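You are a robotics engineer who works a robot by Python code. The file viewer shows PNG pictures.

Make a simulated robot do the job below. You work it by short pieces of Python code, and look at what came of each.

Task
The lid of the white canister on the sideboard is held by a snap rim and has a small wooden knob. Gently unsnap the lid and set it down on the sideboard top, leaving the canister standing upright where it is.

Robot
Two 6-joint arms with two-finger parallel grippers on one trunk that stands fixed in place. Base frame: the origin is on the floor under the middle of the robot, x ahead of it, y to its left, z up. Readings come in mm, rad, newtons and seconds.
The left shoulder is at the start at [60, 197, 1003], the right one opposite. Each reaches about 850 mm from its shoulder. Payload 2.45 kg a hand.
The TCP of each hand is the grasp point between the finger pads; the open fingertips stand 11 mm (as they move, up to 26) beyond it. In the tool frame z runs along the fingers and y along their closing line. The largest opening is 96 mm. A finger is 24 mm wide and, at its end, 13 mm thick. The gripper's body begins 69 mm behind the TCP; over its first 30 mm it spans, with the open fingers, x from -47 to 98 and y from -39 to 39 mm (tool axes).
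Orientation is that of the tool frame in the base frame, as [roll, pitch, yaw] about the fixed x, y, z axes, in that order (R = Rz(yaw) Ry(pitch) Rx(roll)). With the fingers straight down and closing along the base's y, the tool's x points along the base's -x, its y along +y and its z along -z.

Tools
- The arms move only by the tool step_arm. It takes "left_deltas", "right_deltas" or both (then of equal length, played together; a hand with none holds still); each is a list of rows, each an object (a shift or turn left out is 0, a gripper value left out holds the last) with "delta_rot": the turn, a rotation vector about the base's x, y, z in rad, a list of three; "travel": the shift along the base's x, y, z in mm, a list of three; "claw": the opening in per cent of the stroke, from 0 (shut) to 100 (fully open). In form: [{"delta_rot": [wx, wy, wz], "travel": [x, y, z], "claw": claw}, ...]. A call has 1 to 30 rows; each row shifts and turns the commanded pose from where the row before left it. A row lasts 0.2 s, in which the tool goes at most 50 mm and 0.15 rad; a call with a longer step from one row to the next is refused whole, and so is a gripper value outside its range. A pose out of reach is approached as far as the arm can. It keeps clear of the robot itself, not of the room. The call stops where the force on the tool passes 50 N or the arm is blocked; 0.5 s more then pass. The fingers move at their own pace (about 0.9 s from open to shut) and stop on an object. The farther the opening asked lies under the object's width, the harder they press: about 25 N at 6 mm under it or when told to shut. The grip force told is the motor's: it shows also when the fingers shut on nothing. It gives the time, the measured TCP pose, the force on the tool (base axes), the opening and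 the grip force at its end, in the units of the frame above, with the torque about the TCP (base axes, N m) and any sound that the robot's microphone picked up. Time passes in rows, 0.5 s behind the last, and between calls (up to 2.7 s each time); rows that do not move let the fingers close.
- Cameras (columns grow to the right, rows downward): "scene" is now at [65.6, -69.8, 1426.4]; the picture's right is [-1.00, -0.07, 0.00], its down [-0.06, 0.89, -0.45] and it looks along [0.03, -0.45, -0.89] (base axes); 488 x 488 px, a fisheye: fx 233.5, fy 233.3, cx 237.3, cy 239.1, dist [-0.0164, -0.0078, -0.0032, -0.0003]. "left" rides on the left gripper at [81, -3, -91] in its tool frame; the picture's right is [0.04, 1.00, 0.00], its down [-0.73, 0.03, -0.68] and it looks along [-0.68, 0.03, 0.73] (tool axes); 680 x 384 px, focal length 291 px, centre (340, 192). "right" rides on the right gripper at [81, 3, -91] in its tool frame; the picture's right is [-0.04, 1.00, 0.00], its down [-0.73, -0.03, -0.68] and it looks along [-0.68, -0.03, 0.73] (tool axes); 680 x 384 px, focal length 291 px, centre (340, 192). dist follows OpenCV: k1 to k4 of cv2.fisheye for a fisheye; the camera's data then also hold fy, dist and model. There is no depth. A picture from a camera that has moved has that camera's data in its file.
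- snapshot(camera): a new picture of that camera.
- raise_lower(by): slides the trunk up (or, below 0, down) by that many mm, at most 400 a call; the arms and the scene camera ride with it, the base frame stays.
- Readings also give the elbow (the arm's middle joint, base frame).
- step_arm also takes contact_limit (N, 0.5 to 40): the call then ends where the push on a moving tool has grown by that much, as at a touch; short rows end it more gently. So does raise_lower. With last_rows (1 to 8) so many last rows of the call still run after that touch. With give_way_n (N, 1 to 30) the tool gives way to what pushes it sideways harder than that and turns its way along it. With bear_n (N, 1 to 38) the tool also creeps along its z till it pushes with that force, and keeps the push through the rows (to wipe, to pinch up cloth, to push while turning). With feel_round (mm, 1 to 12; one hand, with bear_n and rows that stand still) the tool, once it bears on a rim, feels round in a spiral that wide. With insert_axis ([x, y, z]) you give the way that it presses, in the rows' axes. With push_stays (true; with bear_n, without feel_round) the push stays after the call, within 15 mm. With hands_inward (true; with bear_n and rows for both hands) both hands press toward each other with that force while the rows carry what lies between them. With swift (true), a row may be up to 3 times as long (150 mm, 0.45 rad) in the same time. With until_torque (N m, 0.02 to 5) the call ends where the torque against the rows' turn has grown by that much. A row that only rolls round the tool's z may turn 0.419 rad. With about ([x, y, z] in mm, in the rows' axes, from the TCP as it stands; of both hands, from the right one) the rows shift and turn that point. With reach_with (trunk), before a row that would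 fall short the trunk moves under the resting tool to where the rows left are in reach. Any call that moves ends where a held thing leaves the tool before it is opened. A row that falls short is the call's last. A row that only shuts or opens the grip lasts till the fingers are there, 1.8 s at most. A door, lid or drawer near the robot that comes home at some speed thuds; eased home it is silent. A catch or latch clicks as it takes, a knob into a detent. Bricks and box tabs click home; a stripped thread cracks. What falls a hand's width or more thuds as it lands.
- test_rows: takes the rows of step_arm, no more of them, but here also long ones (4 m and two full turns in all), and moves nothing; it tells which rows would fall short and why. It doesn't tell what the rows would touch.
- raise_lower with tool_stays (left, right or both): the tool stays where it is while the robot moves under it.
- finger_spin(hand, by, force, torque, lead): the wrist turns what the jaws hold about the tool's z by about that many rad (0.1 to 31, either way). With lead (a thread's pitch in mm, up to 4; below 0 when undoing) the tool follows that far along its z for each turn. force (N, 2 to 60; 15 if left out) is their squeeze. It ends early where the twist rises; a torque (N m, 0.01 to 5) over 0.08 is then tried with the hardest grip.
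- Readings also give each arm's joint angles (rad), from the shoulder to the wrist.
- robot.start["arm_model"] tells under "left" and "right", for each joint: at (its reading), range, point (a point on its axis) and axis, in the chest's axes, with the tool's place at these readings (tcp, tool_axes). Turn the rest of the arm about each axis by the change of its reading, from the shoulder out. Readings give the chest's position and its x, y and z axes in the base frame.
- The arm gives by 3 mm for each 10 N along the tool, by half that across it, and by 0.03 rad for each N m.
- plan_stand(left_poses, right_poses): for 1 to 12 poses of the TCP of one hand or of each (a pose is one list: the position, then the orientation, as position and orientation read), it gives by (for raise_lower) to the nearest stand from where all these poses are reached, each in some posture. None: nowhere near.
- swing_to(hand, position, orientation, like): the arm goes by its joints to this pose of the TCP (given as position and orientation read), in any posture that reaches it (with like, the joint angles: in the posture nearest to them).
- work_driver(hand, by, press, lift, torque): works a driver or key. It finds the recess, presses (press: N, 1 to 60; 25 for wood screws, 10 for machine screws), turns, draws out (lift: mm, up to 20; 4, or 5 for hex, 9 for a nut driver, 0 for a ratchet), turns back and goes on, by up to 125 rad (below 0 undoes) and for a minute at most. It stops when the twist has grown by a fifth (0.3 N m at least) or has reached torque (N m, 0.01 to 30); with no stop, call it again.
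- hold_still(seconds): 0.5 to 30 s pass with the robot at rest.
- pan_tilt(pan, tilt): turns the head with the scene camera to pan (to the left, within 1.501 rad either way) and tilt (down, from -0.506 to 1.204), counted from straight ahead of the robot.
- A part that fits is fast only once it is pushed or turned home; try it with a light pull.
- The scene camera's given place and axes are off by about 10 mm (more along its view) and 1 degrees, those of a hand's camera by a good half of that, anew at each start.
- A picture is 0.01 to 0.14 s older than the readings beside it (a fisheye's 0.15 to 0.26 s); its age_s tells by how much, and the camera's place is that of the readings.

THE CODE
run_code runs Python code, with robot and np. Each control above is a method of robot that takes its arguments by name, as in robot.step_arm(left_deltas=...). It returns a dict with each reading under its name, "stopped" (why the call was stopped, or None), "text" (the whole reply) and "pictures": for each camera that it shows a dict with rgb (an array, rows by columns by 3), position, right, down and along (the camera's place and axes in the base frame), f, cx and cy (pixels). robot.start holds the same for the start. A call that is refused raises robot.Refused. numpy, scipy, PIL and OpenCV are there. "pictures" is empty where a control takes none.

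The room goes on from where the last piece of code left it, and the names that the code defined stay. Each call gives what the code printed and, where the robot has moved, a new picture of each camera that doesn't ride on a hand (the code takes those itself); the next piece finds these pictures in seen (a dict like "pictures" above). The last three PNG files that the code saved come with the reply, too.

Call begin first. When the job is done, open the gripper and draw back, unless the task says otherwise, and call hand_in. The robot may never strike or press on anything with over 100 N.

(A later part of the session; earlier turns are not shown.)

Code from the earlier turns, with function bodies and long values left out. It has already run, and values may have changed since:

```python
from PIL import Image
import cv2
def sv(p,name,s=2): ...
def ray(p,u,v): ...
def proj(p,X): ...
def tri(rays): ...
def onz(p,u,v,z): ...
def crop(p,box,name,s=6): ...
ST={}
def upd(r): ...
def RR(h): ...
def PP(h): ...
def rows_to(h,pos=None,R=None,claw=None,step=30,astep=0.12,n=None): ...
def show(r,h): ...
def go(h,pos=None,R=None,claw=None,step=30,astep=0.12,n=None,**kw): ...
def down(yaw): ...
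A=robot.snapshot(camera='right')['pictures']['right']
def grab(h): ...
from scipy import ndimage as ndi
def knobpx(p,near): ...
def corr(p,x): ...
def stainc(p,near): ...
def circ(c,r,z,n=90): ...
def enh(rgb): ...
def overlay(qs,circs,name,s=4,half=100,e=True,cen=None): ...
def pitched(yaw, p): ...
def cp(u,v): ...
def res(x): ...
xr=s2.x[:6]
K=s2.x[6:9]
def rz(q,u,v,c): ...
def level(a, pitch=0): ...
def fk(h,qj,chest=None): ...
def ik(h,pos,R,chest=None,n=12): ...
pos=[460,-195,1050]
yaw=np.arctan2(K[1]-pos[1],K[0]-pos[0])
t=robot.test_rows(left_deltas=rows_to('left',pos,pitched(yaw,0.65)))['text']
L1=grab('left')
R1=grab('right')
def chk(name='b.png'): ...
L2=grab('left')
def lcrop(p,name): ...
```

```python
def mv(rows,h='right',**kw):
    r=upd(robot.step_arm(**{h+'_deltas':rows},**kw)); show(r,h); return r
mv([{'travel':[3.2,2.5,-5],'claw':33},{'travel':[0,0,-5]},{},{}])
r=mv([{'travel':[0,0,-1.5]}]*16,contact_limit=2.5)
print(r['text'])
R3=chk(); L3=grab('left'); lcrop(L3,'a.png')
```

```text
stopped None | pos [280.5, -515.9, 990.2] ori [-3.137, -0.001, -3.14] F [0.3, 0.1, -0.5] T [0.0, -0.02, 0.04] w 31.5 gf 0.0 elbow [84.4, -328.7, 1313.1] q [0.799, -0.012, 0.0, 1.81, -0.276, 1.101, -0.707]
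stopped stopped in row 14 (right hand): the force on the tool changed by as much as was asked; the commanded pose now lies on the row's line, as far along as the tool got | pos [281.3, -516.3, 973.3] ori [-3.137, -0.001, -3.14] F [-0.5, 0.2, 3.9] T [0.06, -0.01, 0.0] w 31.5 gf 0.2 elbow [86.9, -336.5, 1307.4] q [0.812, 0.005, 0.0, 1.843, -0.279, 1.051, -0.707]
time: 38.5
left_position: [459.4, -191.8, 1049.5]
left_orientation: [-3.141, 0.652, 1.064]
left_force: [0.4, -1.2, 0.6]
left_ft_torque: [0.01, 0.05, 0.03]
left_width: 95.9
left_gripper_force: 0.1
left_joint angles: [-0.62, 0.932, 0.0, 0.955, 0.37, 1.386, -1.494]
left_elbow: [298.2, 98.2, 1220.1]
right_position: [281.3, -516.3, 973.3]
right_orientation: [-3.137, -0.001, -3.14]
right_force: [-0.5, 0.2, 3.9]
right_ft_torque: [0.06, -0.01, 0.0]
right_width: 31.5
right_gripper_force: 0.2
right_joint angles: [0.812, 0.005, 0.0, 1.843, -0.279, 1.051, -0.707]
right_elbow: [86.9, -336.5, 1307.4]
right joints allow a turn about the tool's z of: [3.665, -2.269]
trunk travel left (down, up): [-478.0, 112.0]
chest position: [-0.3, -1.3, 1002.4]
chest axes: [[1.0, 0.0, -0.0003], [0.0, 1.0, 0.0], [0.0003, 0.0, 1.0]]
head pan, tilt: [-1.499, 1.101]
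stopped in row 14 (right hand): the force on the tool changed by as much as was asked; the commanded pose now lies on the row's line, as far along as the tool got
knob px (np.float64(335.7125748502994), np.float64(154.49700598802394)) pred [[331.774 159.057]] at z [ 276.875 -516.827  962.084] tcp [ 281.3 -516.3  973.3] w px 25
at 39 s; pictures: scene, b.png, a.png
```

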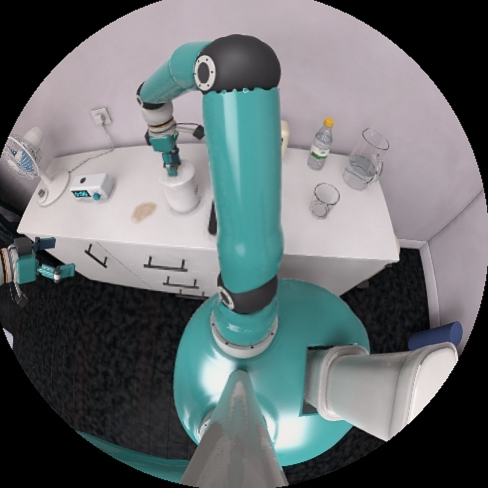

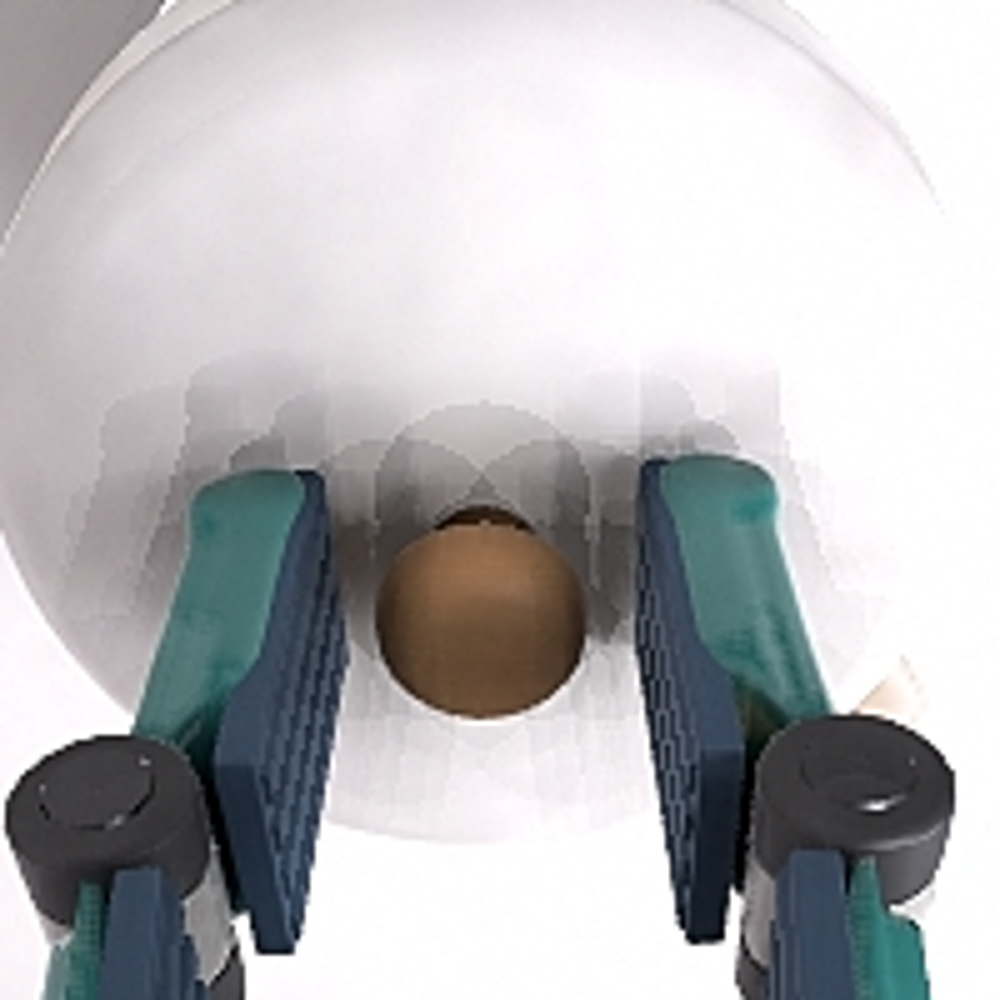

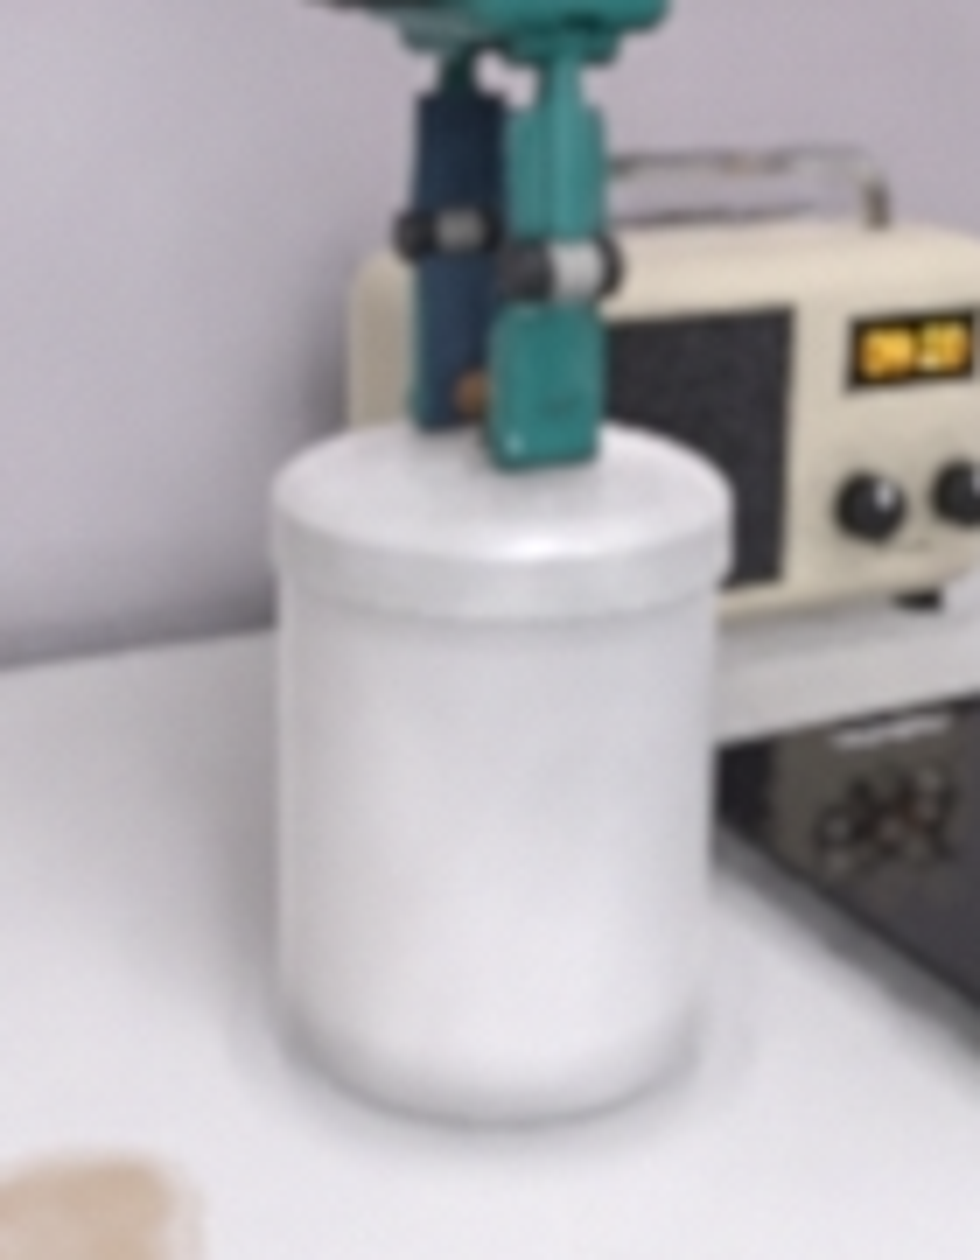

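```python
mv([{'travel':[-1.2,-0.7,4.5]},{},{}])
r=upd(robot.hold_still(seconds=1)); show(r,'right'); F0=np.array(r['right_force']); T0=np.array(r['right_ft_torque'])
mv([{'claw':24},{}])
mv([{'claw':0},{},{},{}])
r=upd(robot.hold_still(seconds=1)); show(r,'right')
R4=chk(); L4=grab('left'); lcrop(L4,'a.png')
```

```text
stopped None | pos [279.9, -517.1, 976.9] ori [-3.137, -0.001, -3.14] F [0.4, 0.8, -0.1] T [-0.02, 0.02, 0.02] w 31.5 gf 0.0 elbow [83.8, -334.7, 1310.6] q [0.813, -0.002, 0.0, 1.836, -0.278, 1.063, -0.71]
stopped None | pos [279.8, -517.2, 976.8] ori [-3.137, -0.001, -3.14] F [-0.1, -0.6, -1.0] T [0.0, 0.0, 0.0] w 31.5 gf 0.2 elbow [83.8, -334.7, 1310.6] q [0.813, -0.002, 0.0, 1.836, -0.278, 1.063, -0.71]
stopped None | pos [280.0, -517.2, 977.6] ori [-3.137, -0.001, -3.14] F [-0.9, 0.7, 0.4] T [0.0, 0.01, 0.05] w 23.2 gf 0.1 elbow [83.8, -334.7, 1310.6] q [0.813, -0.003, 0.0, 1.836, -0.278, 1.063, -0.712]
stopped None | pos [280.4, -517.2, 977.9] ori [-3.136, -0.001, -3.14] F [-0.3, -0.3, 0.3] T [-0.03, -0.02, 0.0] w 20.8 gf 25.3 elbow [83.8, -334.7, 1310.6] q [0.812, -0.002, 0.0, 1.834, -0.278, 1.065, -0.709]
stopped None | pos [280.4, -517.2, 977.9] ori [-3.136, -0.001, -3.14] F [-0.6, 1.1, -0.1] T [-0.02, 0.01, 0.01] w 20.8 gf 24.8 elbow [83.8, -334.7, 1310.6] q [0.812, -0.002, 0.0, 1.834, -0.278, 1.065, -0.709]
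knob px (np.float64(336.17484662576686), np.float64(148.80061349693253)) pred [[337.123 153.632]] at z [ 276.58  -519.197  962.084] tcp [ 280.4 -517.2  977.9] w px 17
at 44 s; pictures: scene, b.png, a.png
```

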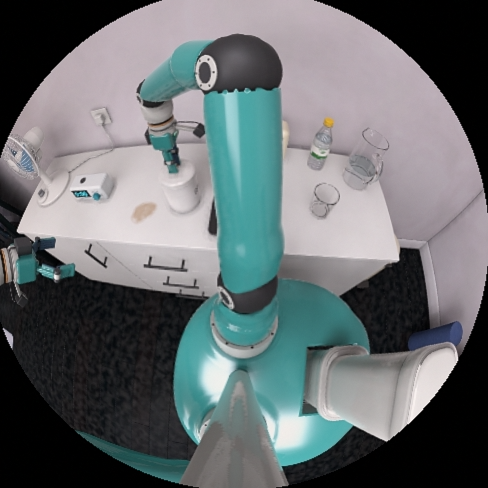

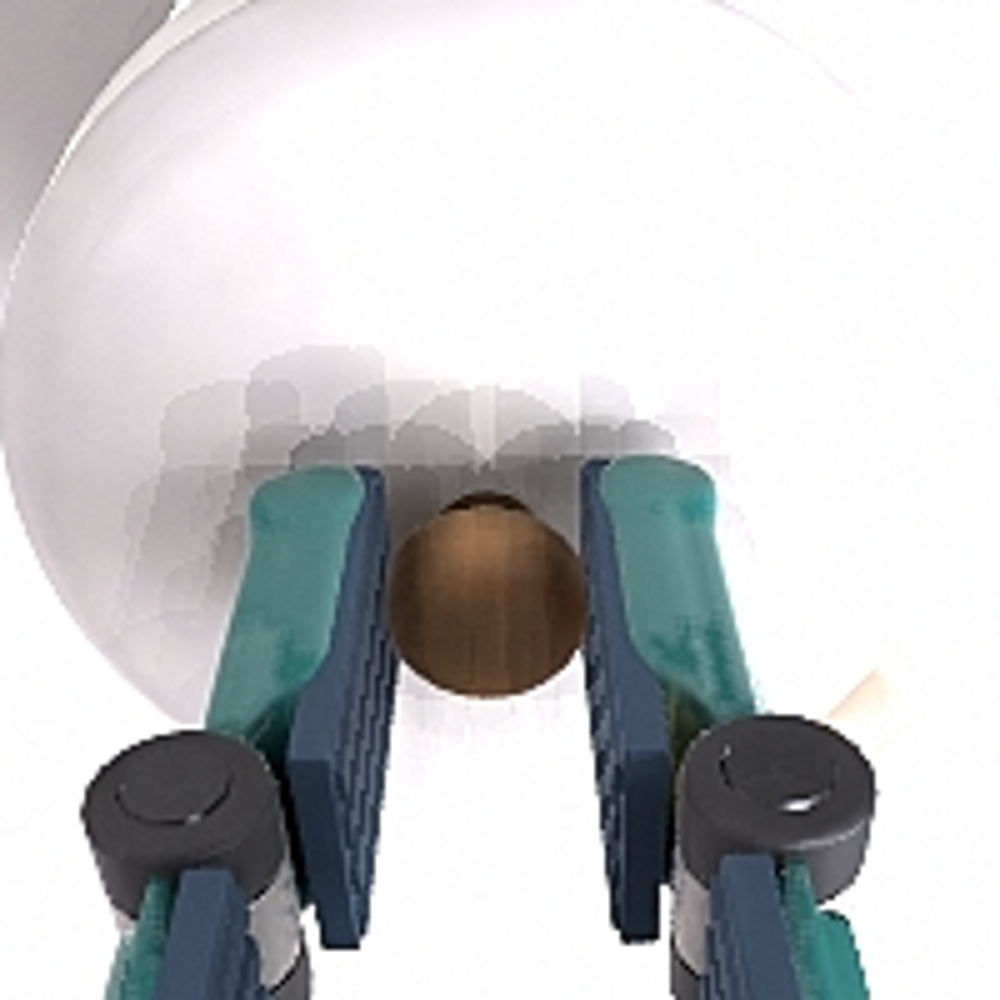

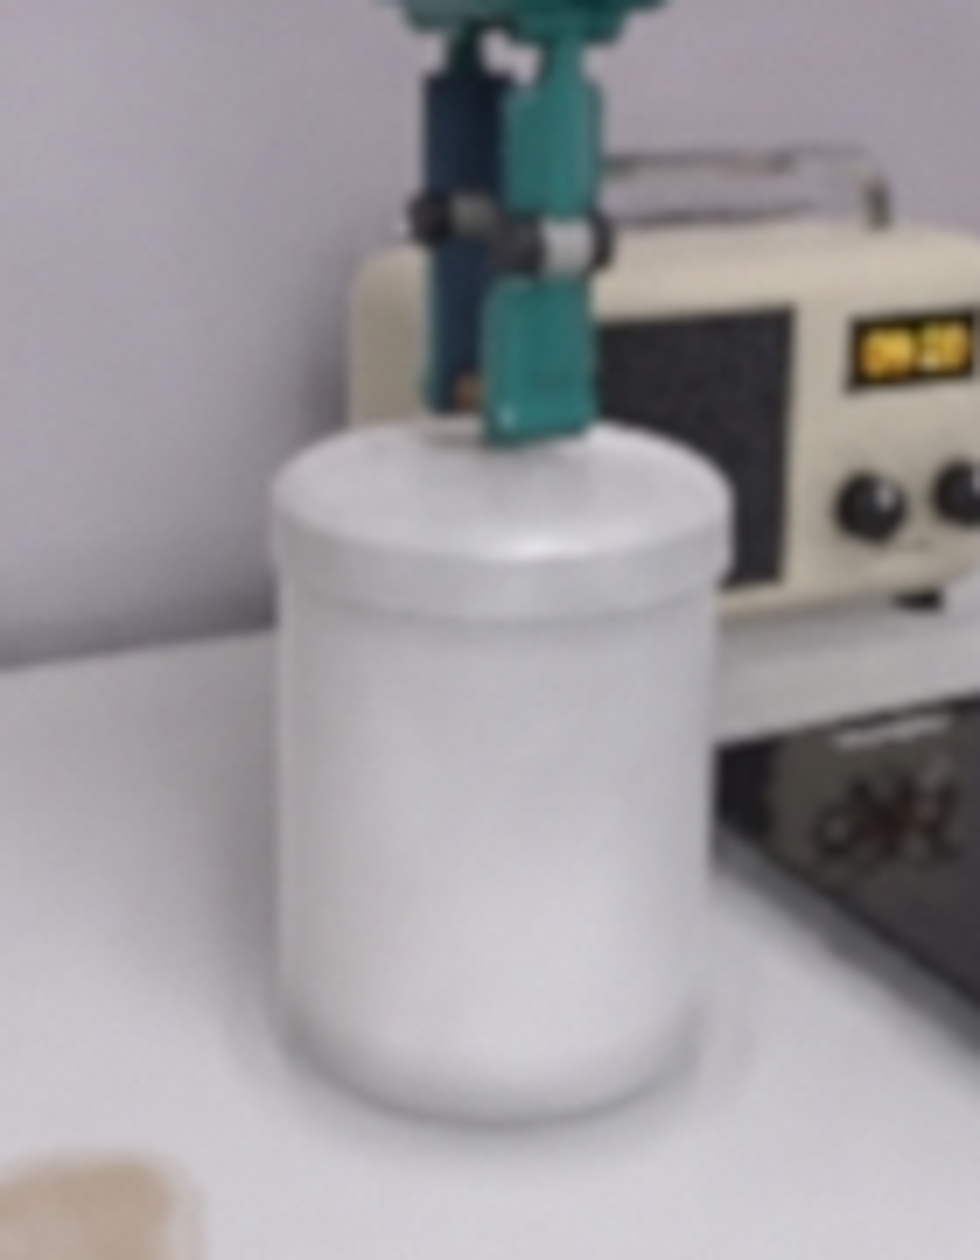

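```python
def edgey(p,x0,x1,y0,y1):
    g=p['rgb'][y0:y1,x0:x1].astype(float).mean((1,2)); g=ndi.gaussian_filter1d(g,0.7); i=int(np.argmin(g[1:-1]))+1
    return round(y0+i+0.5*(g[i-1]-g[i+1])/(g[i-1]-2*g[i]+g[i+1]+1e-9),2), round(g[i],1)
def watch():
    p=grab('left'); return p,edgey(p,332,346,66,84),edgey(p,332,346,140,151)
print(watch()[1:])
for i in range(4):
    r=mv([{'travel':[0,0,0.5]},{'travel':[0,0,0.5]},{},{},{},{}])
    w=watch(); print('   base,skirt',w[1:])
    if r['stopped'] or 'sound' in r['text'].lower(): print(r['text']); break
lcrop(w[0],'a.png'); chk()
```

```text
((np.float64(74.07), np.float64(165.7)), (np.float64(144.79), np.float64(181.1)))
stopped None | pos [280.4, -517.2, 977.9] ori [-3.136, -0.001, -3.14] F [0.2, 0.0, 0.1] T [-0.02, -0.01, -0.02] w 20.8 gf 24.6 elbow [83.8, -334.7, 1310.6] q [0.812, -0.002, 0.0, 1.834, -0.278, 1.065, -0.709]
   base,skirt ((np.float64(74.09), np.float64(173.3)), (np.float64(144.77), np.float64(189.0)))
stopped None | pos [279.7, -517.2, 979.9] ori [-3.137, -0.001, -3.14] F [0.2, -0.7, 0.0] T [0.0, -0.05, 0.04] w 20.8 gf 25.1 elbow [83.8, -334.7, 1310.6] q [0.81, -0.003, 0.0, 1.831, -0.278, 1.07, -0.709]
    heard: pop
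   base,skirt ((np.float64(74.08), np.float64(159.1)), (np.float64(145.53), np.float64(173.5)))
stopped None | pos [279.3, -516.4, 978.9] ori [-3.137, -0.001, -3.14] F [0.2, -0.4, 0.3] T [0.01, -0.01, 0.03] w 20.8 gf 24.9 elbow [82.3, -333.4, 1310.0] q [0.81, -0.007, 0.0, 1.833, -0.278, 1.072, -0.709]
   base,skirt ((np.float64(74.08), np.float64(169.6)), (np.float64(145.48), np.float64(181.7)))
stopped None | pos [279.8, -516.4, 981.1] ori [-3.137, -0.001, -3.14] F [-0.8, -0.4, 0.0] T [0.02, -0.01, 0.02] w 20.8 gf 25.1 elbow [82.3, -333.4, 1310.0] q [0.812, -0.007, 0.0, 1.827, -0.276, 1.077, -0.712]
   base,skirt ((np.float64(74.12), np.float64(164.4)), (np.float64(146.92), np.float64(180.7)))
knob px (np.float64(335.9153846153846), np.float64(148.42307692307693)) pred [[333.007 151.678]] at z [ 277.572 -517.277  962.084] tcp [ 279.8 -516.4  981.1] w px 15
at 49 s; pictures: scene, a.png, b.png
```

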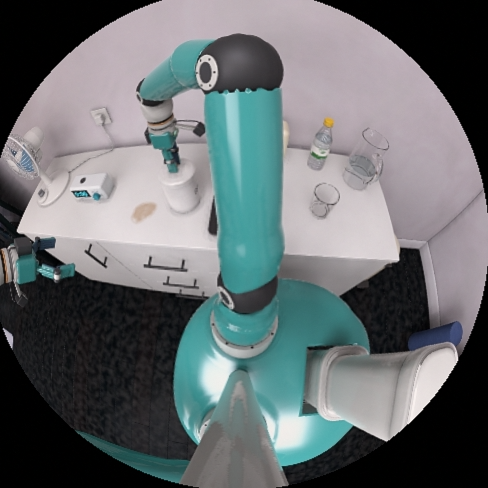

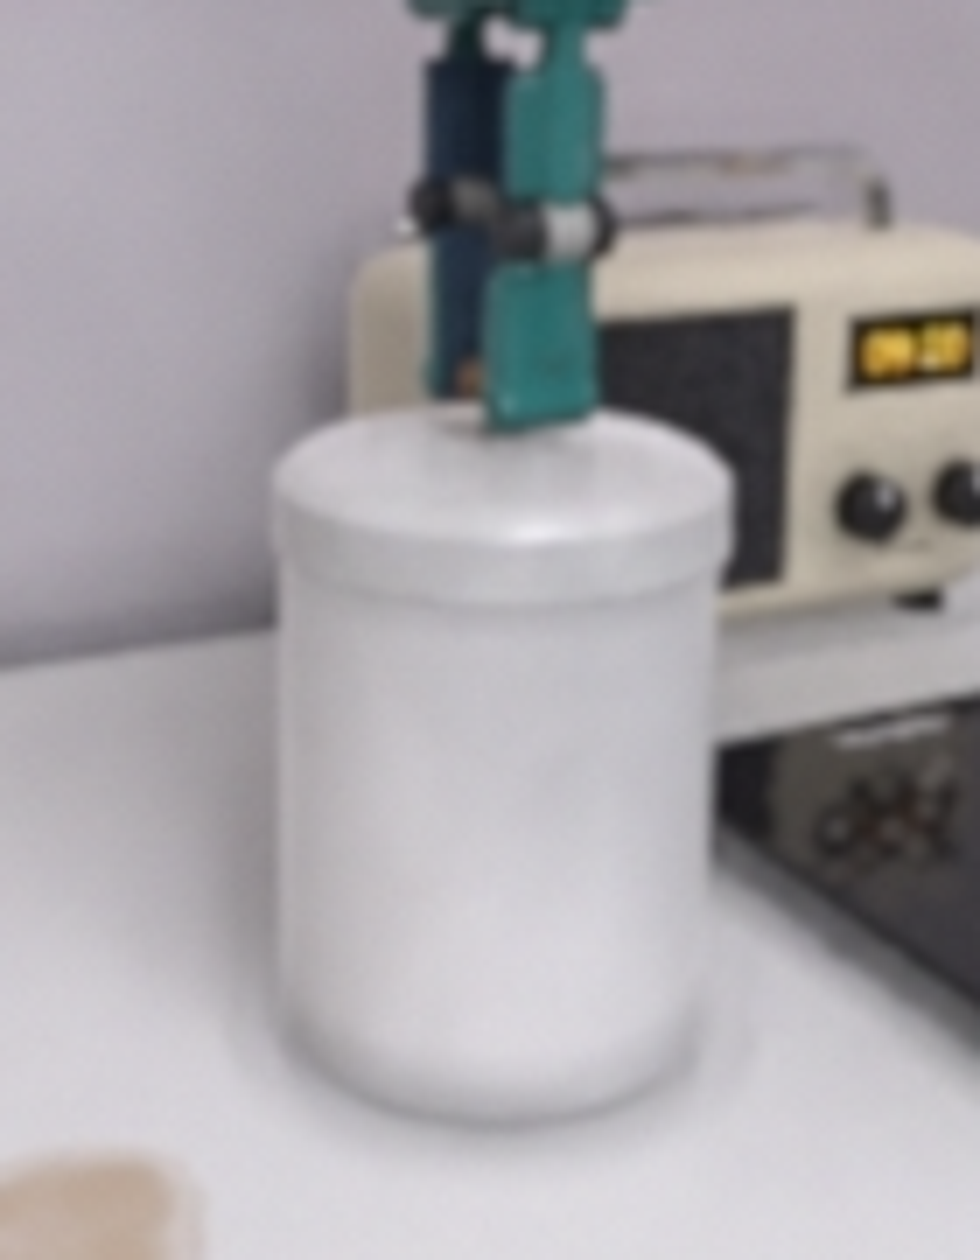

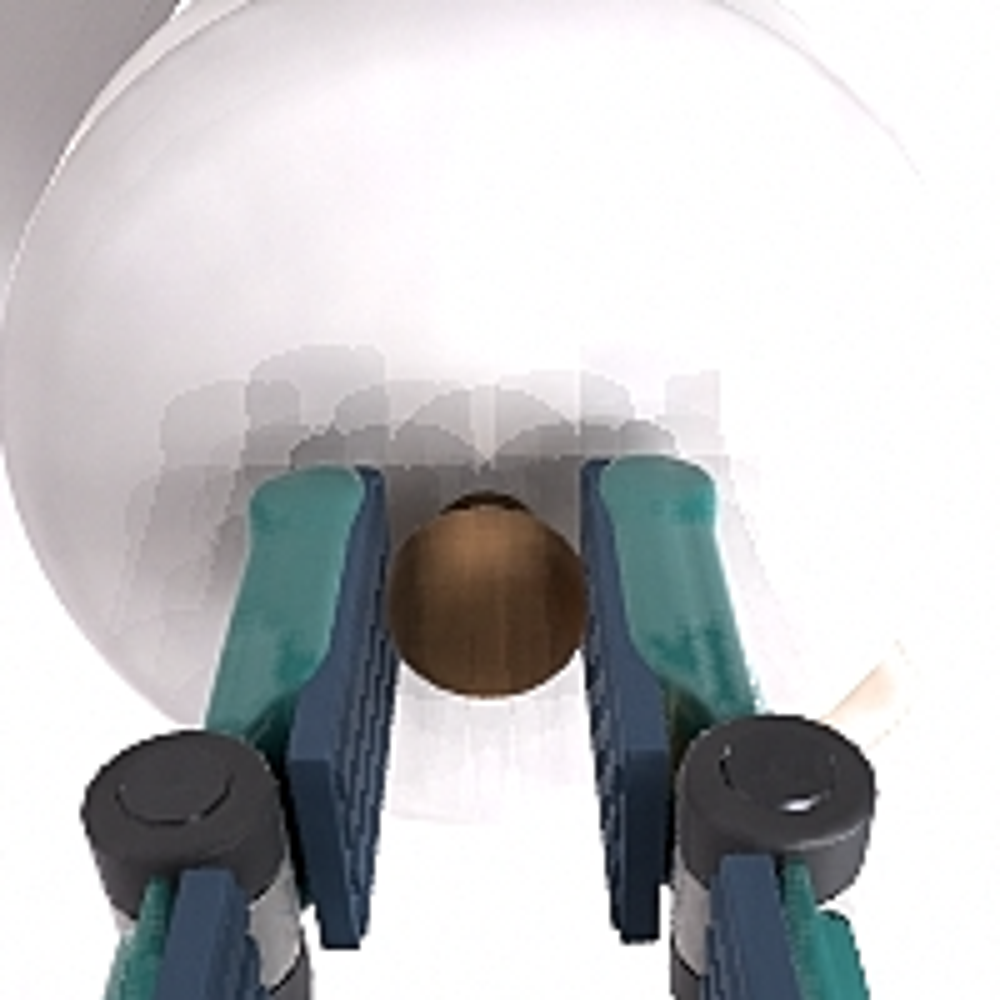

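```python
mv([{'travel':[0,0,1.5]}]*12,contact_limit=4); print(watch()[1])
if not ST['stopped']: mv([{'travel':[0,0,4]}]*8,contact_limit=4)
w=watch(); print(w[1]); sv(w[0],'c.png',2); lcrop(w[0],'a.png'); chk()
```

```text
stopped None | pos [280.0, -518.6, 999.0] ori [-3.137, -0.001, -3.14] F [0.3, 0.9, -0.1] T [0.0, 0.01, -0.02] w 20.8 gf 25.2 elbow [77.4, -330.9, 1310.5] q [0.798, -0.023, 0.0, 1.789, -0.272, 1.133, -0.714]
(np.float64(74.03), np.float64(164.8))
stopped None | pos [279.3, -516.9, 1031.8] ori [-3.137, -0.001, -3.14] F [0.0, -0.5, -0.8] T [0.05, 0.01, 0.0] w 20.8 gf 24.8 elbow [72.8, -323.9, 1317.6] q [0.771, -0.051, 0.0, 1.71, -0.267, 1.243, -0.719]
(np.float64(74.08), np.float64(167.0))
knob px (np.float64(336.42907801418437), np.float64(148.29432624113474)) pred [[334.494 106.355]] at z [ 311.518 -519.28   962.084] tcp [ 279.3 -516.9 1031.8] w px 16
at 53 s; pictures: scene, c.png, a.png, b.png
```

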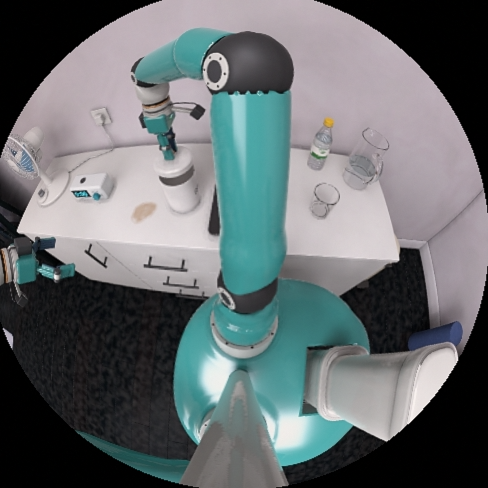

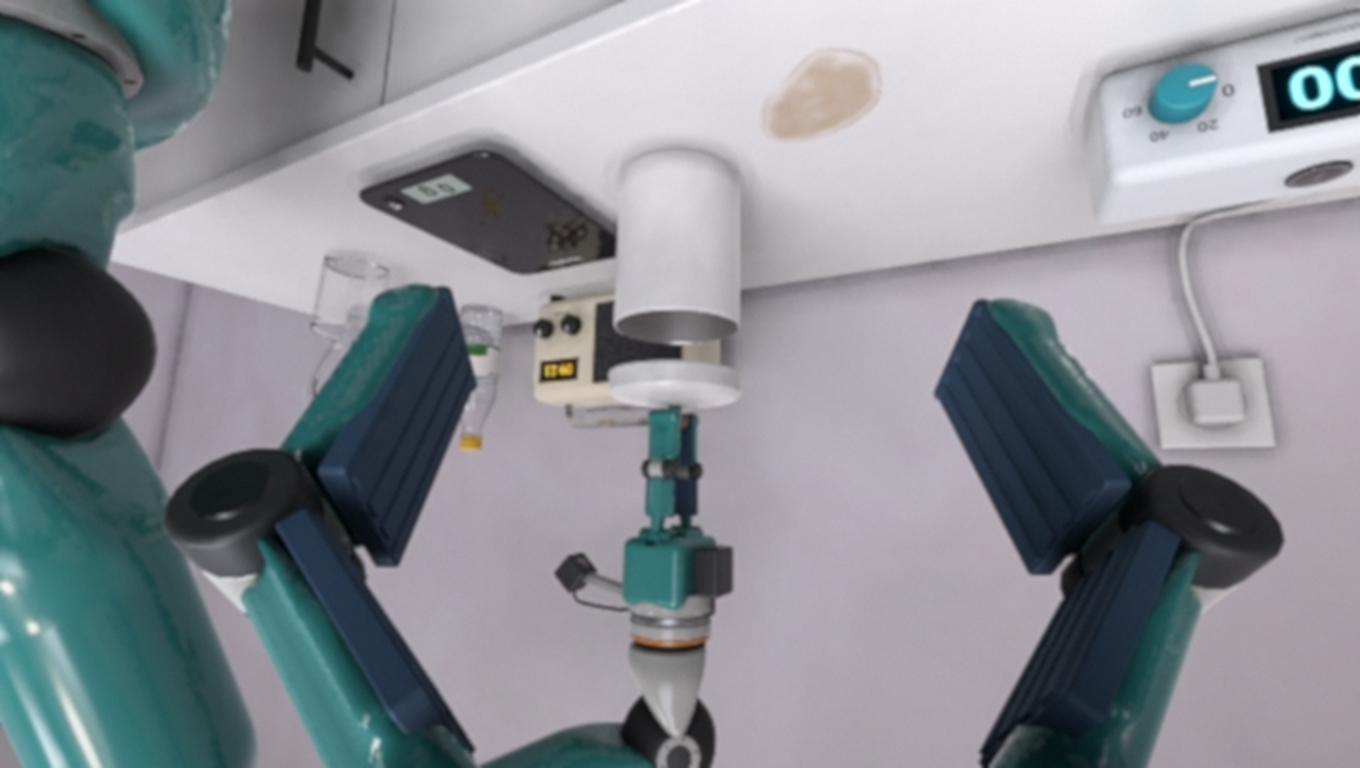

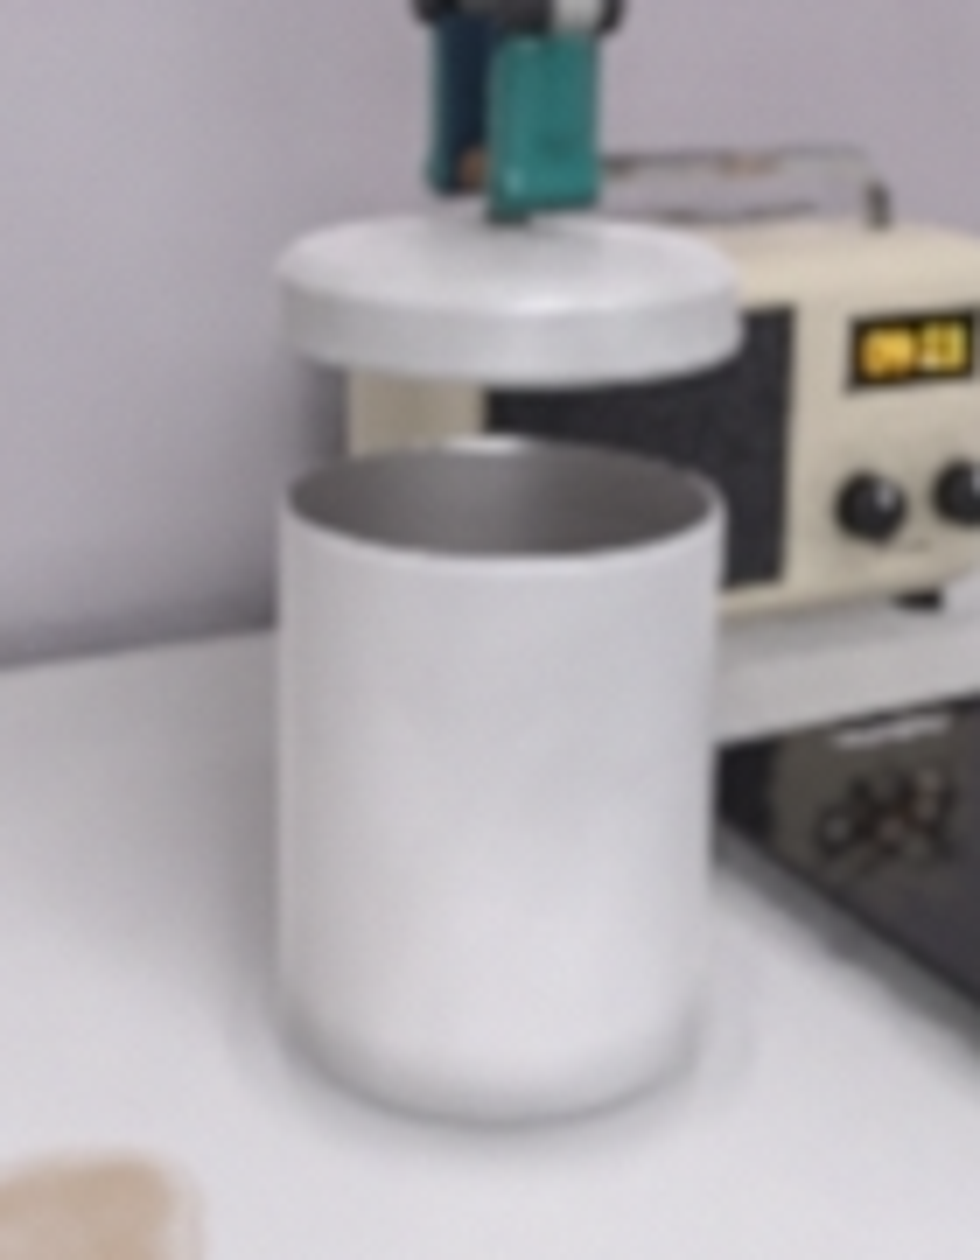

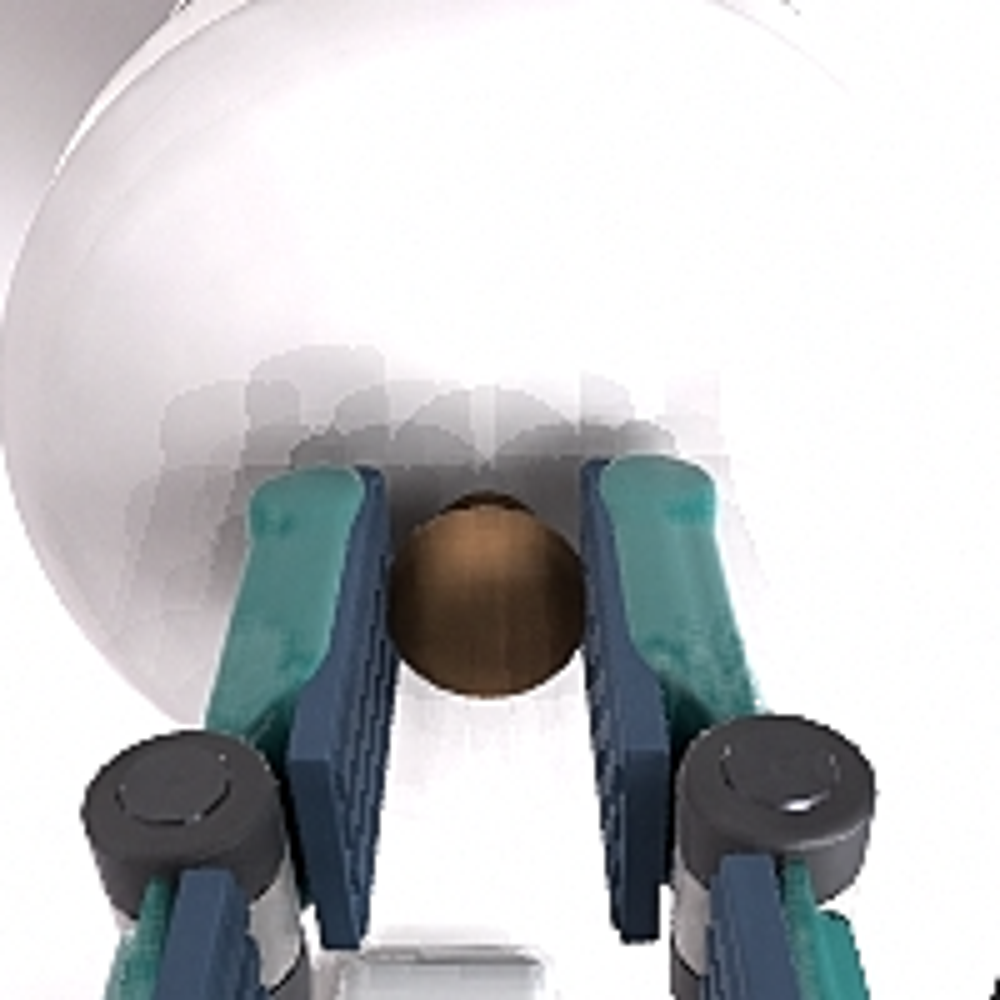

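```python
qa=corr(A,xr); im=A['rgb'].copy(); spot=np.array([445,-595.])
im=np.array(Image.fromarray(im).resize((1360,768),Image.BICUBIC))
for u in proj(qa,circ(spot,55,800)): cv2.circle(im,(int(u[0]*2),int(u[1]*2)),2,(255,0,0),-1)
Image.fromarray(im).save('a.png')
print('timer near corners',onz(qa,1050/2,285/2,800).round(),onz(qa,1085/2,200/2,800).round(),'stain',onz(qa,830/2,198/2,800).round(),onz(qa,880/2,185/2,800).round())
rows=rows_to('right',[420,-555,1025],down(-np.pi/2),n=20)+[{'travel':[5,-8,-25]}]*5+[{'travel':[0,0,-25]}]*2
print(robot.test_rows(right_deltas=rows)['text'])
```

```text
timer near corners [ 592. -591.  800.] [ 590. -517.  800.] stain [ 400. -507.  800.] [ 435. -498.  800.]
every row is in reach
at 53 s; pictures: scene, a.png
```

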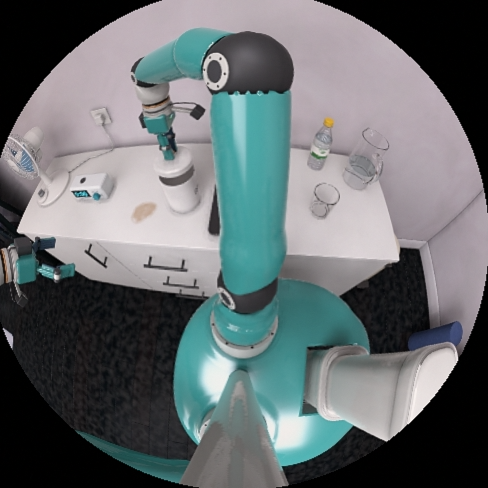

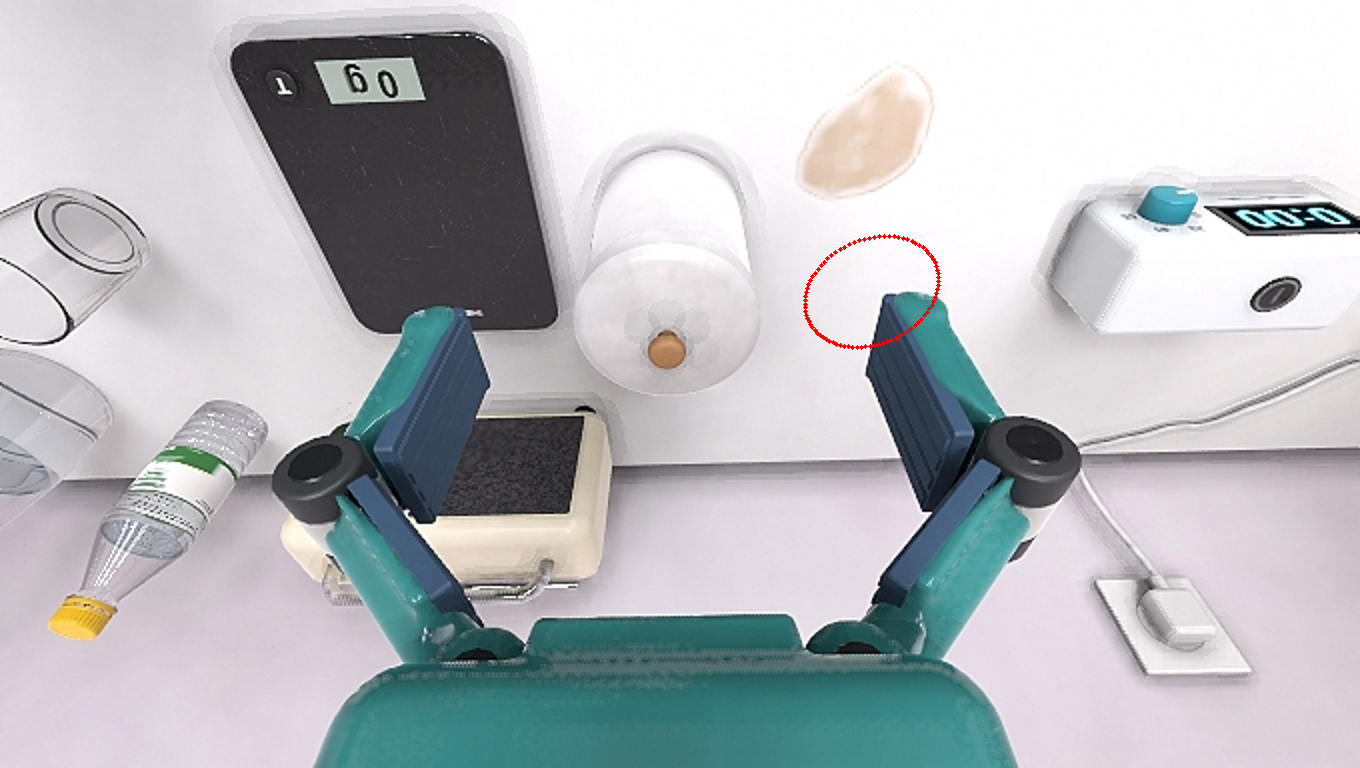

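```python
go('right',[420,-555,1025],down(-np.pi/2),n=22)
if not ST['stopped']: go('right',[445,-595,885],down(-np.pi/2),step=12)
r=upd(robot.hold_still(seconds=1)); show(r,'right')
w=watch(); print(w[1]); Image.fromarray(w[0]['rgb']).rotate(180).resize((1360,768),Image.BICUBIC).save('c.png'); p=grab('right'); sv(p,'b.png',2)
```

```text
stopped None | pos [421.9, -555.2, 1024.4] ori [-3.141, 0.004, 1.569] F [-0.2, -0.6, -0.3] T [-0.01, -0.02, 0.02] w 20.8 gf 24.8 elbow [185.0, -384.4, 1251.5] q [0.609, 0.38, 0.0, 1.122, -0.291, 1.436, 0.974]
stopped None | pos [444.5, -595.8, 886.6] ori [3.141, 0.004, 1.569] F [0.1, -0.2, -0.7] T [-0.01, -0.02, -0.03] w 20.8 gf 25.2 elbow [229.0, -423.1, 1189.4] q [0.721, 0.62, 0.0, 1.133, -0.286, 1.166, 0.935]
stopped None | pos [444.3, -595.8, 886.4] ori [-3.141, 0.004, 1.571] F [0.3, -0.1, 0.1] T [0.0, 0.01, 0.04] w 20.8 gf 24.9 elbow [229.0, -423.1, 1189.4] q [0.721, 0.62, 0.0, 1.133, -0.286, 1.166, 0.935]
(np.float64(74.13), np.float64(173.2))
at 62 s; pictures: scene, c.png, b.png
```

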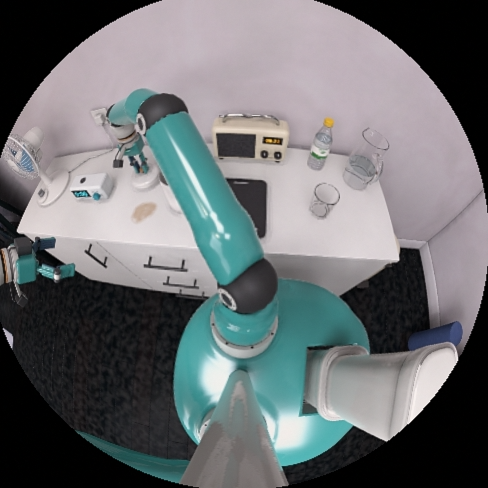

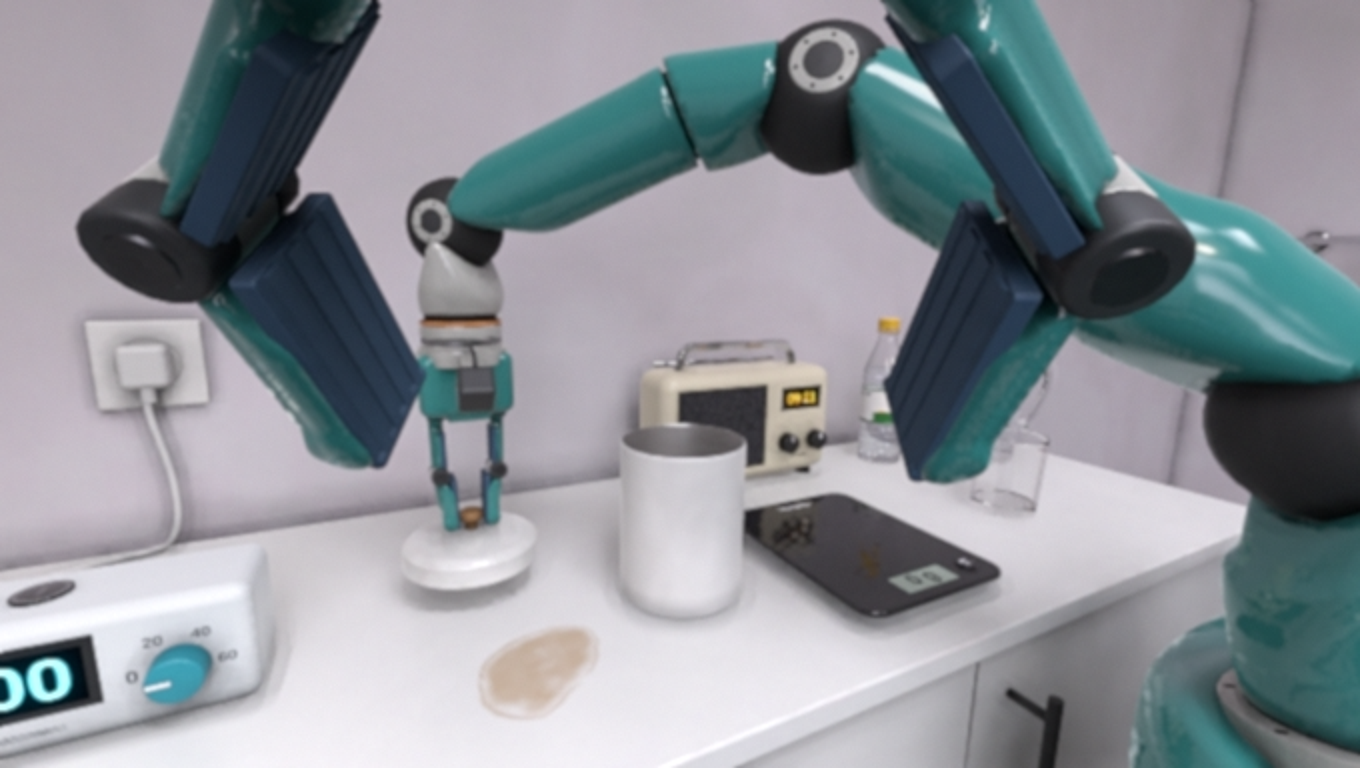

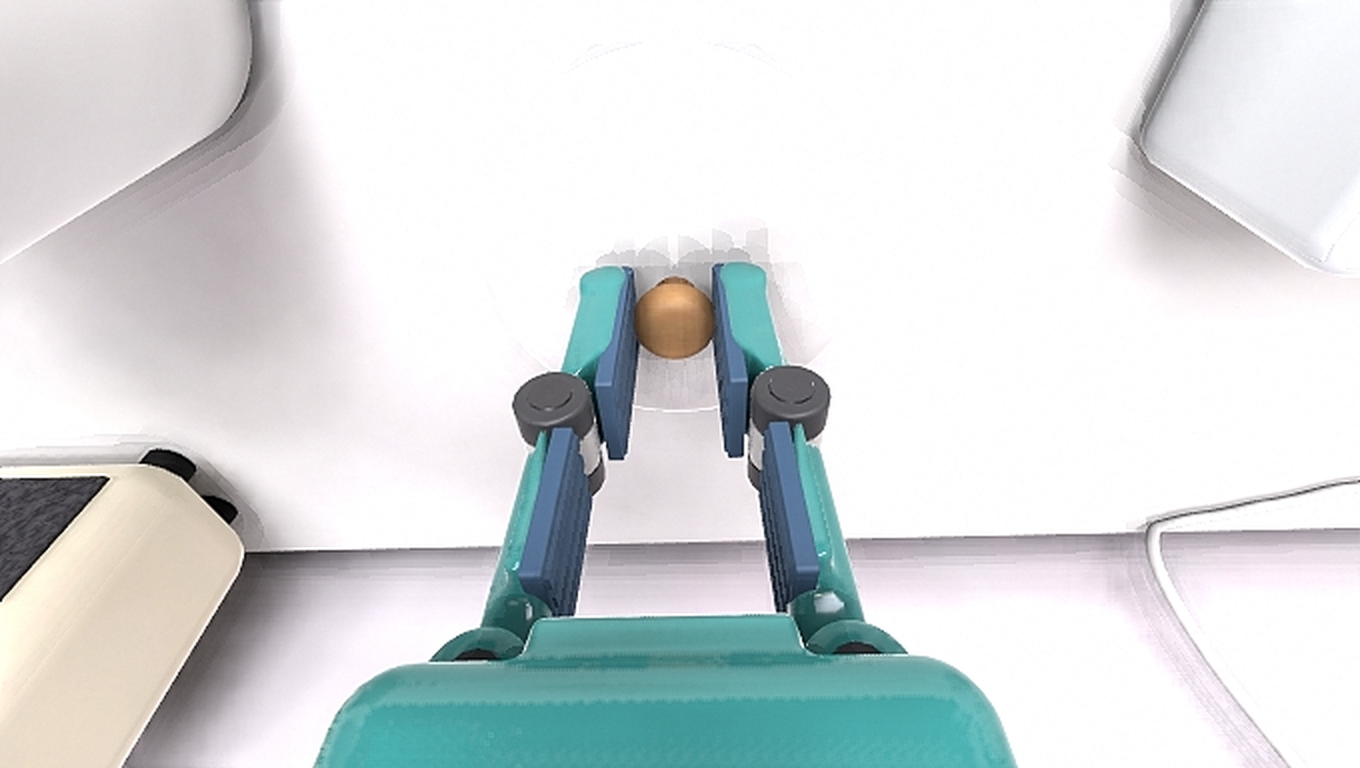

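```python
r=mv([{'travel':[0,0,-3]}]*6+[{'travel':[0,0,-1]}]*24,contact_limit=2.5)
r=upd(robot.hold_still(seconds=1)); show(r,'right')
p=grab('left'); im=Image.fromarray(p['rgb']).rotate(180).crop((170,190,400,330)); im.resize((im.width*6,im.height*6),Image.BICUBIC).save('a.png')
```

```text
stopped stopped in row 19 (right hand): the force on the tool changed by as much as was asked; the commanded pose now lies on the row's line, as far along as the tool got | pos [444.4, -594.3, 858.6] ori [-3.139, -0.004, 1.571] F [0.6, 1.6, 2.2] T [-0.07, 0.07, 0.02] w 20.8 gf 24.8 elbow [231.0, -426.5, 1175.3] q [0.735, 0.658, 0.0, 1.155, -0.288, 1.11, 0.937]
stopped None | pos [444.3, -594.3, 858.5] ori [-3.138, -0.004, 1.571] F [1.3, -0.1, 2.1] T [-0.02, 0.11, 0.04] w 20.8 gf 25.0 elbow [231.0, -426.5, 1175.3] q [0.735, 0.658, 0.0, 1.155, -0.288, 1.11, 0.937]
at 68 s; pictures: scene, a.png
```

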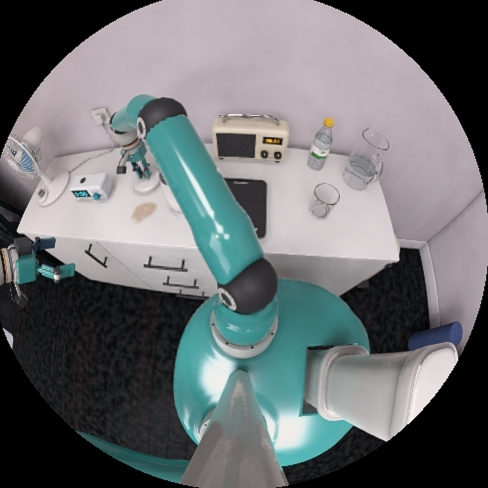

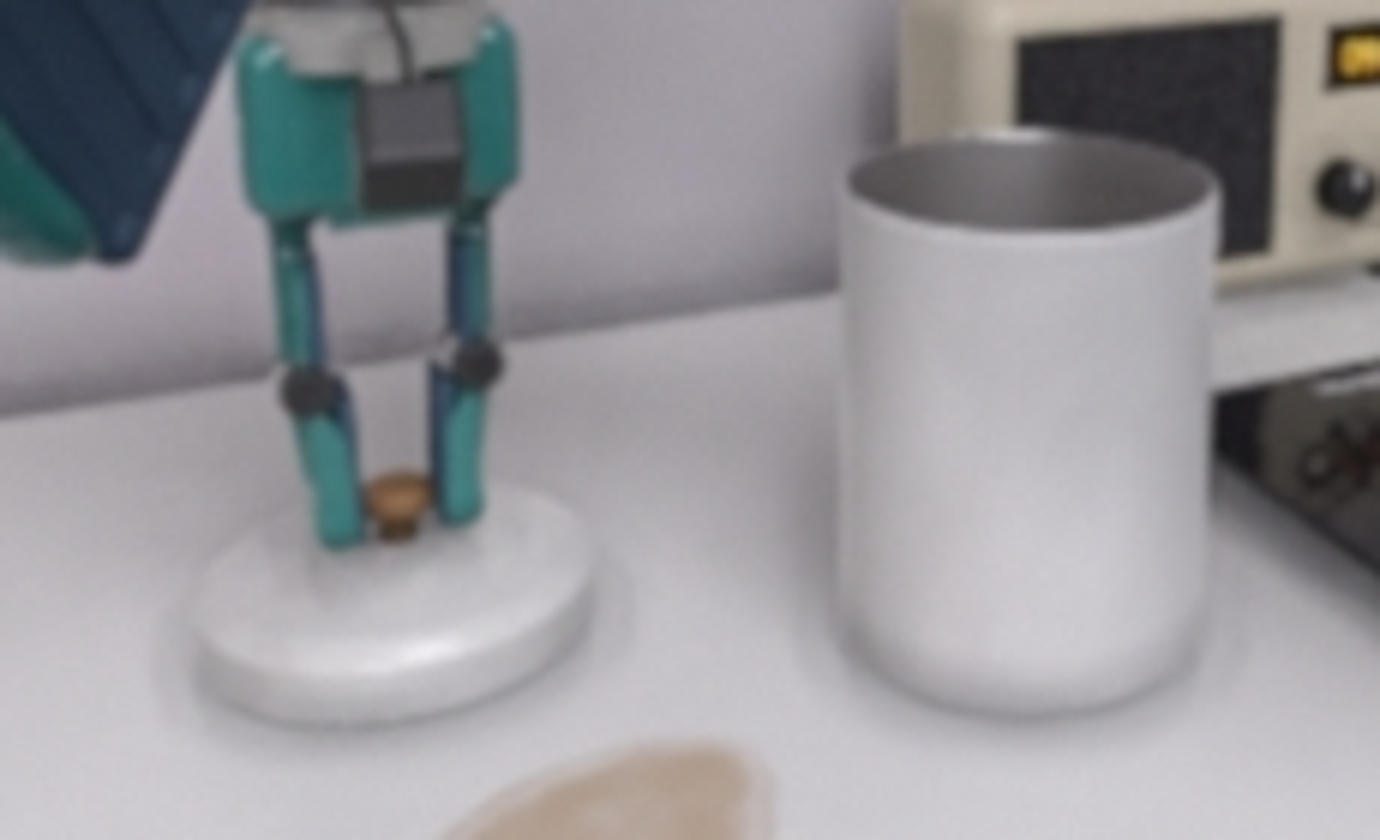

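```python
mv([{'claw':32},{},{'claw':50},{}])
mv([{'travel':[0,0,8]}]*4+[{'travel':[0,0,20]}]*4)
go('right',[400,-480,1060],down(-np.pi/2),claw=100,step=20)
go('right',[370,-410,1090],down(-np.pi/2),step=20)
robot.hold_still(seconds=1.5)
w=watch(); print(w[1]); Image.fromarray(w[0]['rgb']).rotate(180).resize((1360,768),Image.BICUBIC).save('c.png'); p=grab('right'); sv(p,'b.png',2)
```

```text
stopped None | pos [442.6, -593.5, 856.5] ori [-3.138, -0.004, 1.571] F [-1.2, -0.2, 0.5] T [0.02, 0.03, -0.03] w 47.7 gf 0.0 elbow [231.0, -426.5, 1175.3] q [0.737, 0.658, 0.0, 1.157, -0.288, 1.108, 0.937]
stopped None | pos [442.7, -594.1, 970.0] ori [-3.139, -0.004, 1.571] F [0.0, -0.8, -1.0] T [0.03, -0.03, 0.03] w 47.7 gf 0.0 elbow [222.6, -410.2, 1207.1] q [0.679, 0.567, 0.0, 0.948, -0.272, 1.412, 0.908]
stopped None | pos [401.7, -481.1, 1060.3] ori [3.139, 0.001, 1.571] F [1.0, 0.0, 0.6] T [-0.01, 0.01, -0.02] w 95.6 gf 0.1 elbow [144.3, -348.4, 1292.3] q [0.463, 0.183, 0.0, 1.382, -0.316, 1.419, 1.131]
stopped None | pos [369.4, -409.9, 1088.2] ori [3.139, 0.003, 1.571] F [-0.2, 0.1, -0.1] T [-0.04, 0.01, -0.02] w 95.6 gf 0.2 elbow [94.6, -318.5, 1313.9] q [0.297, 0.002, 0.0, 1.599, -0.339, 1.438, 1.302]
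(np.float64(74.12), np.float64(176.8))
at 76 s; pictures: scene, c.png, b.png
```

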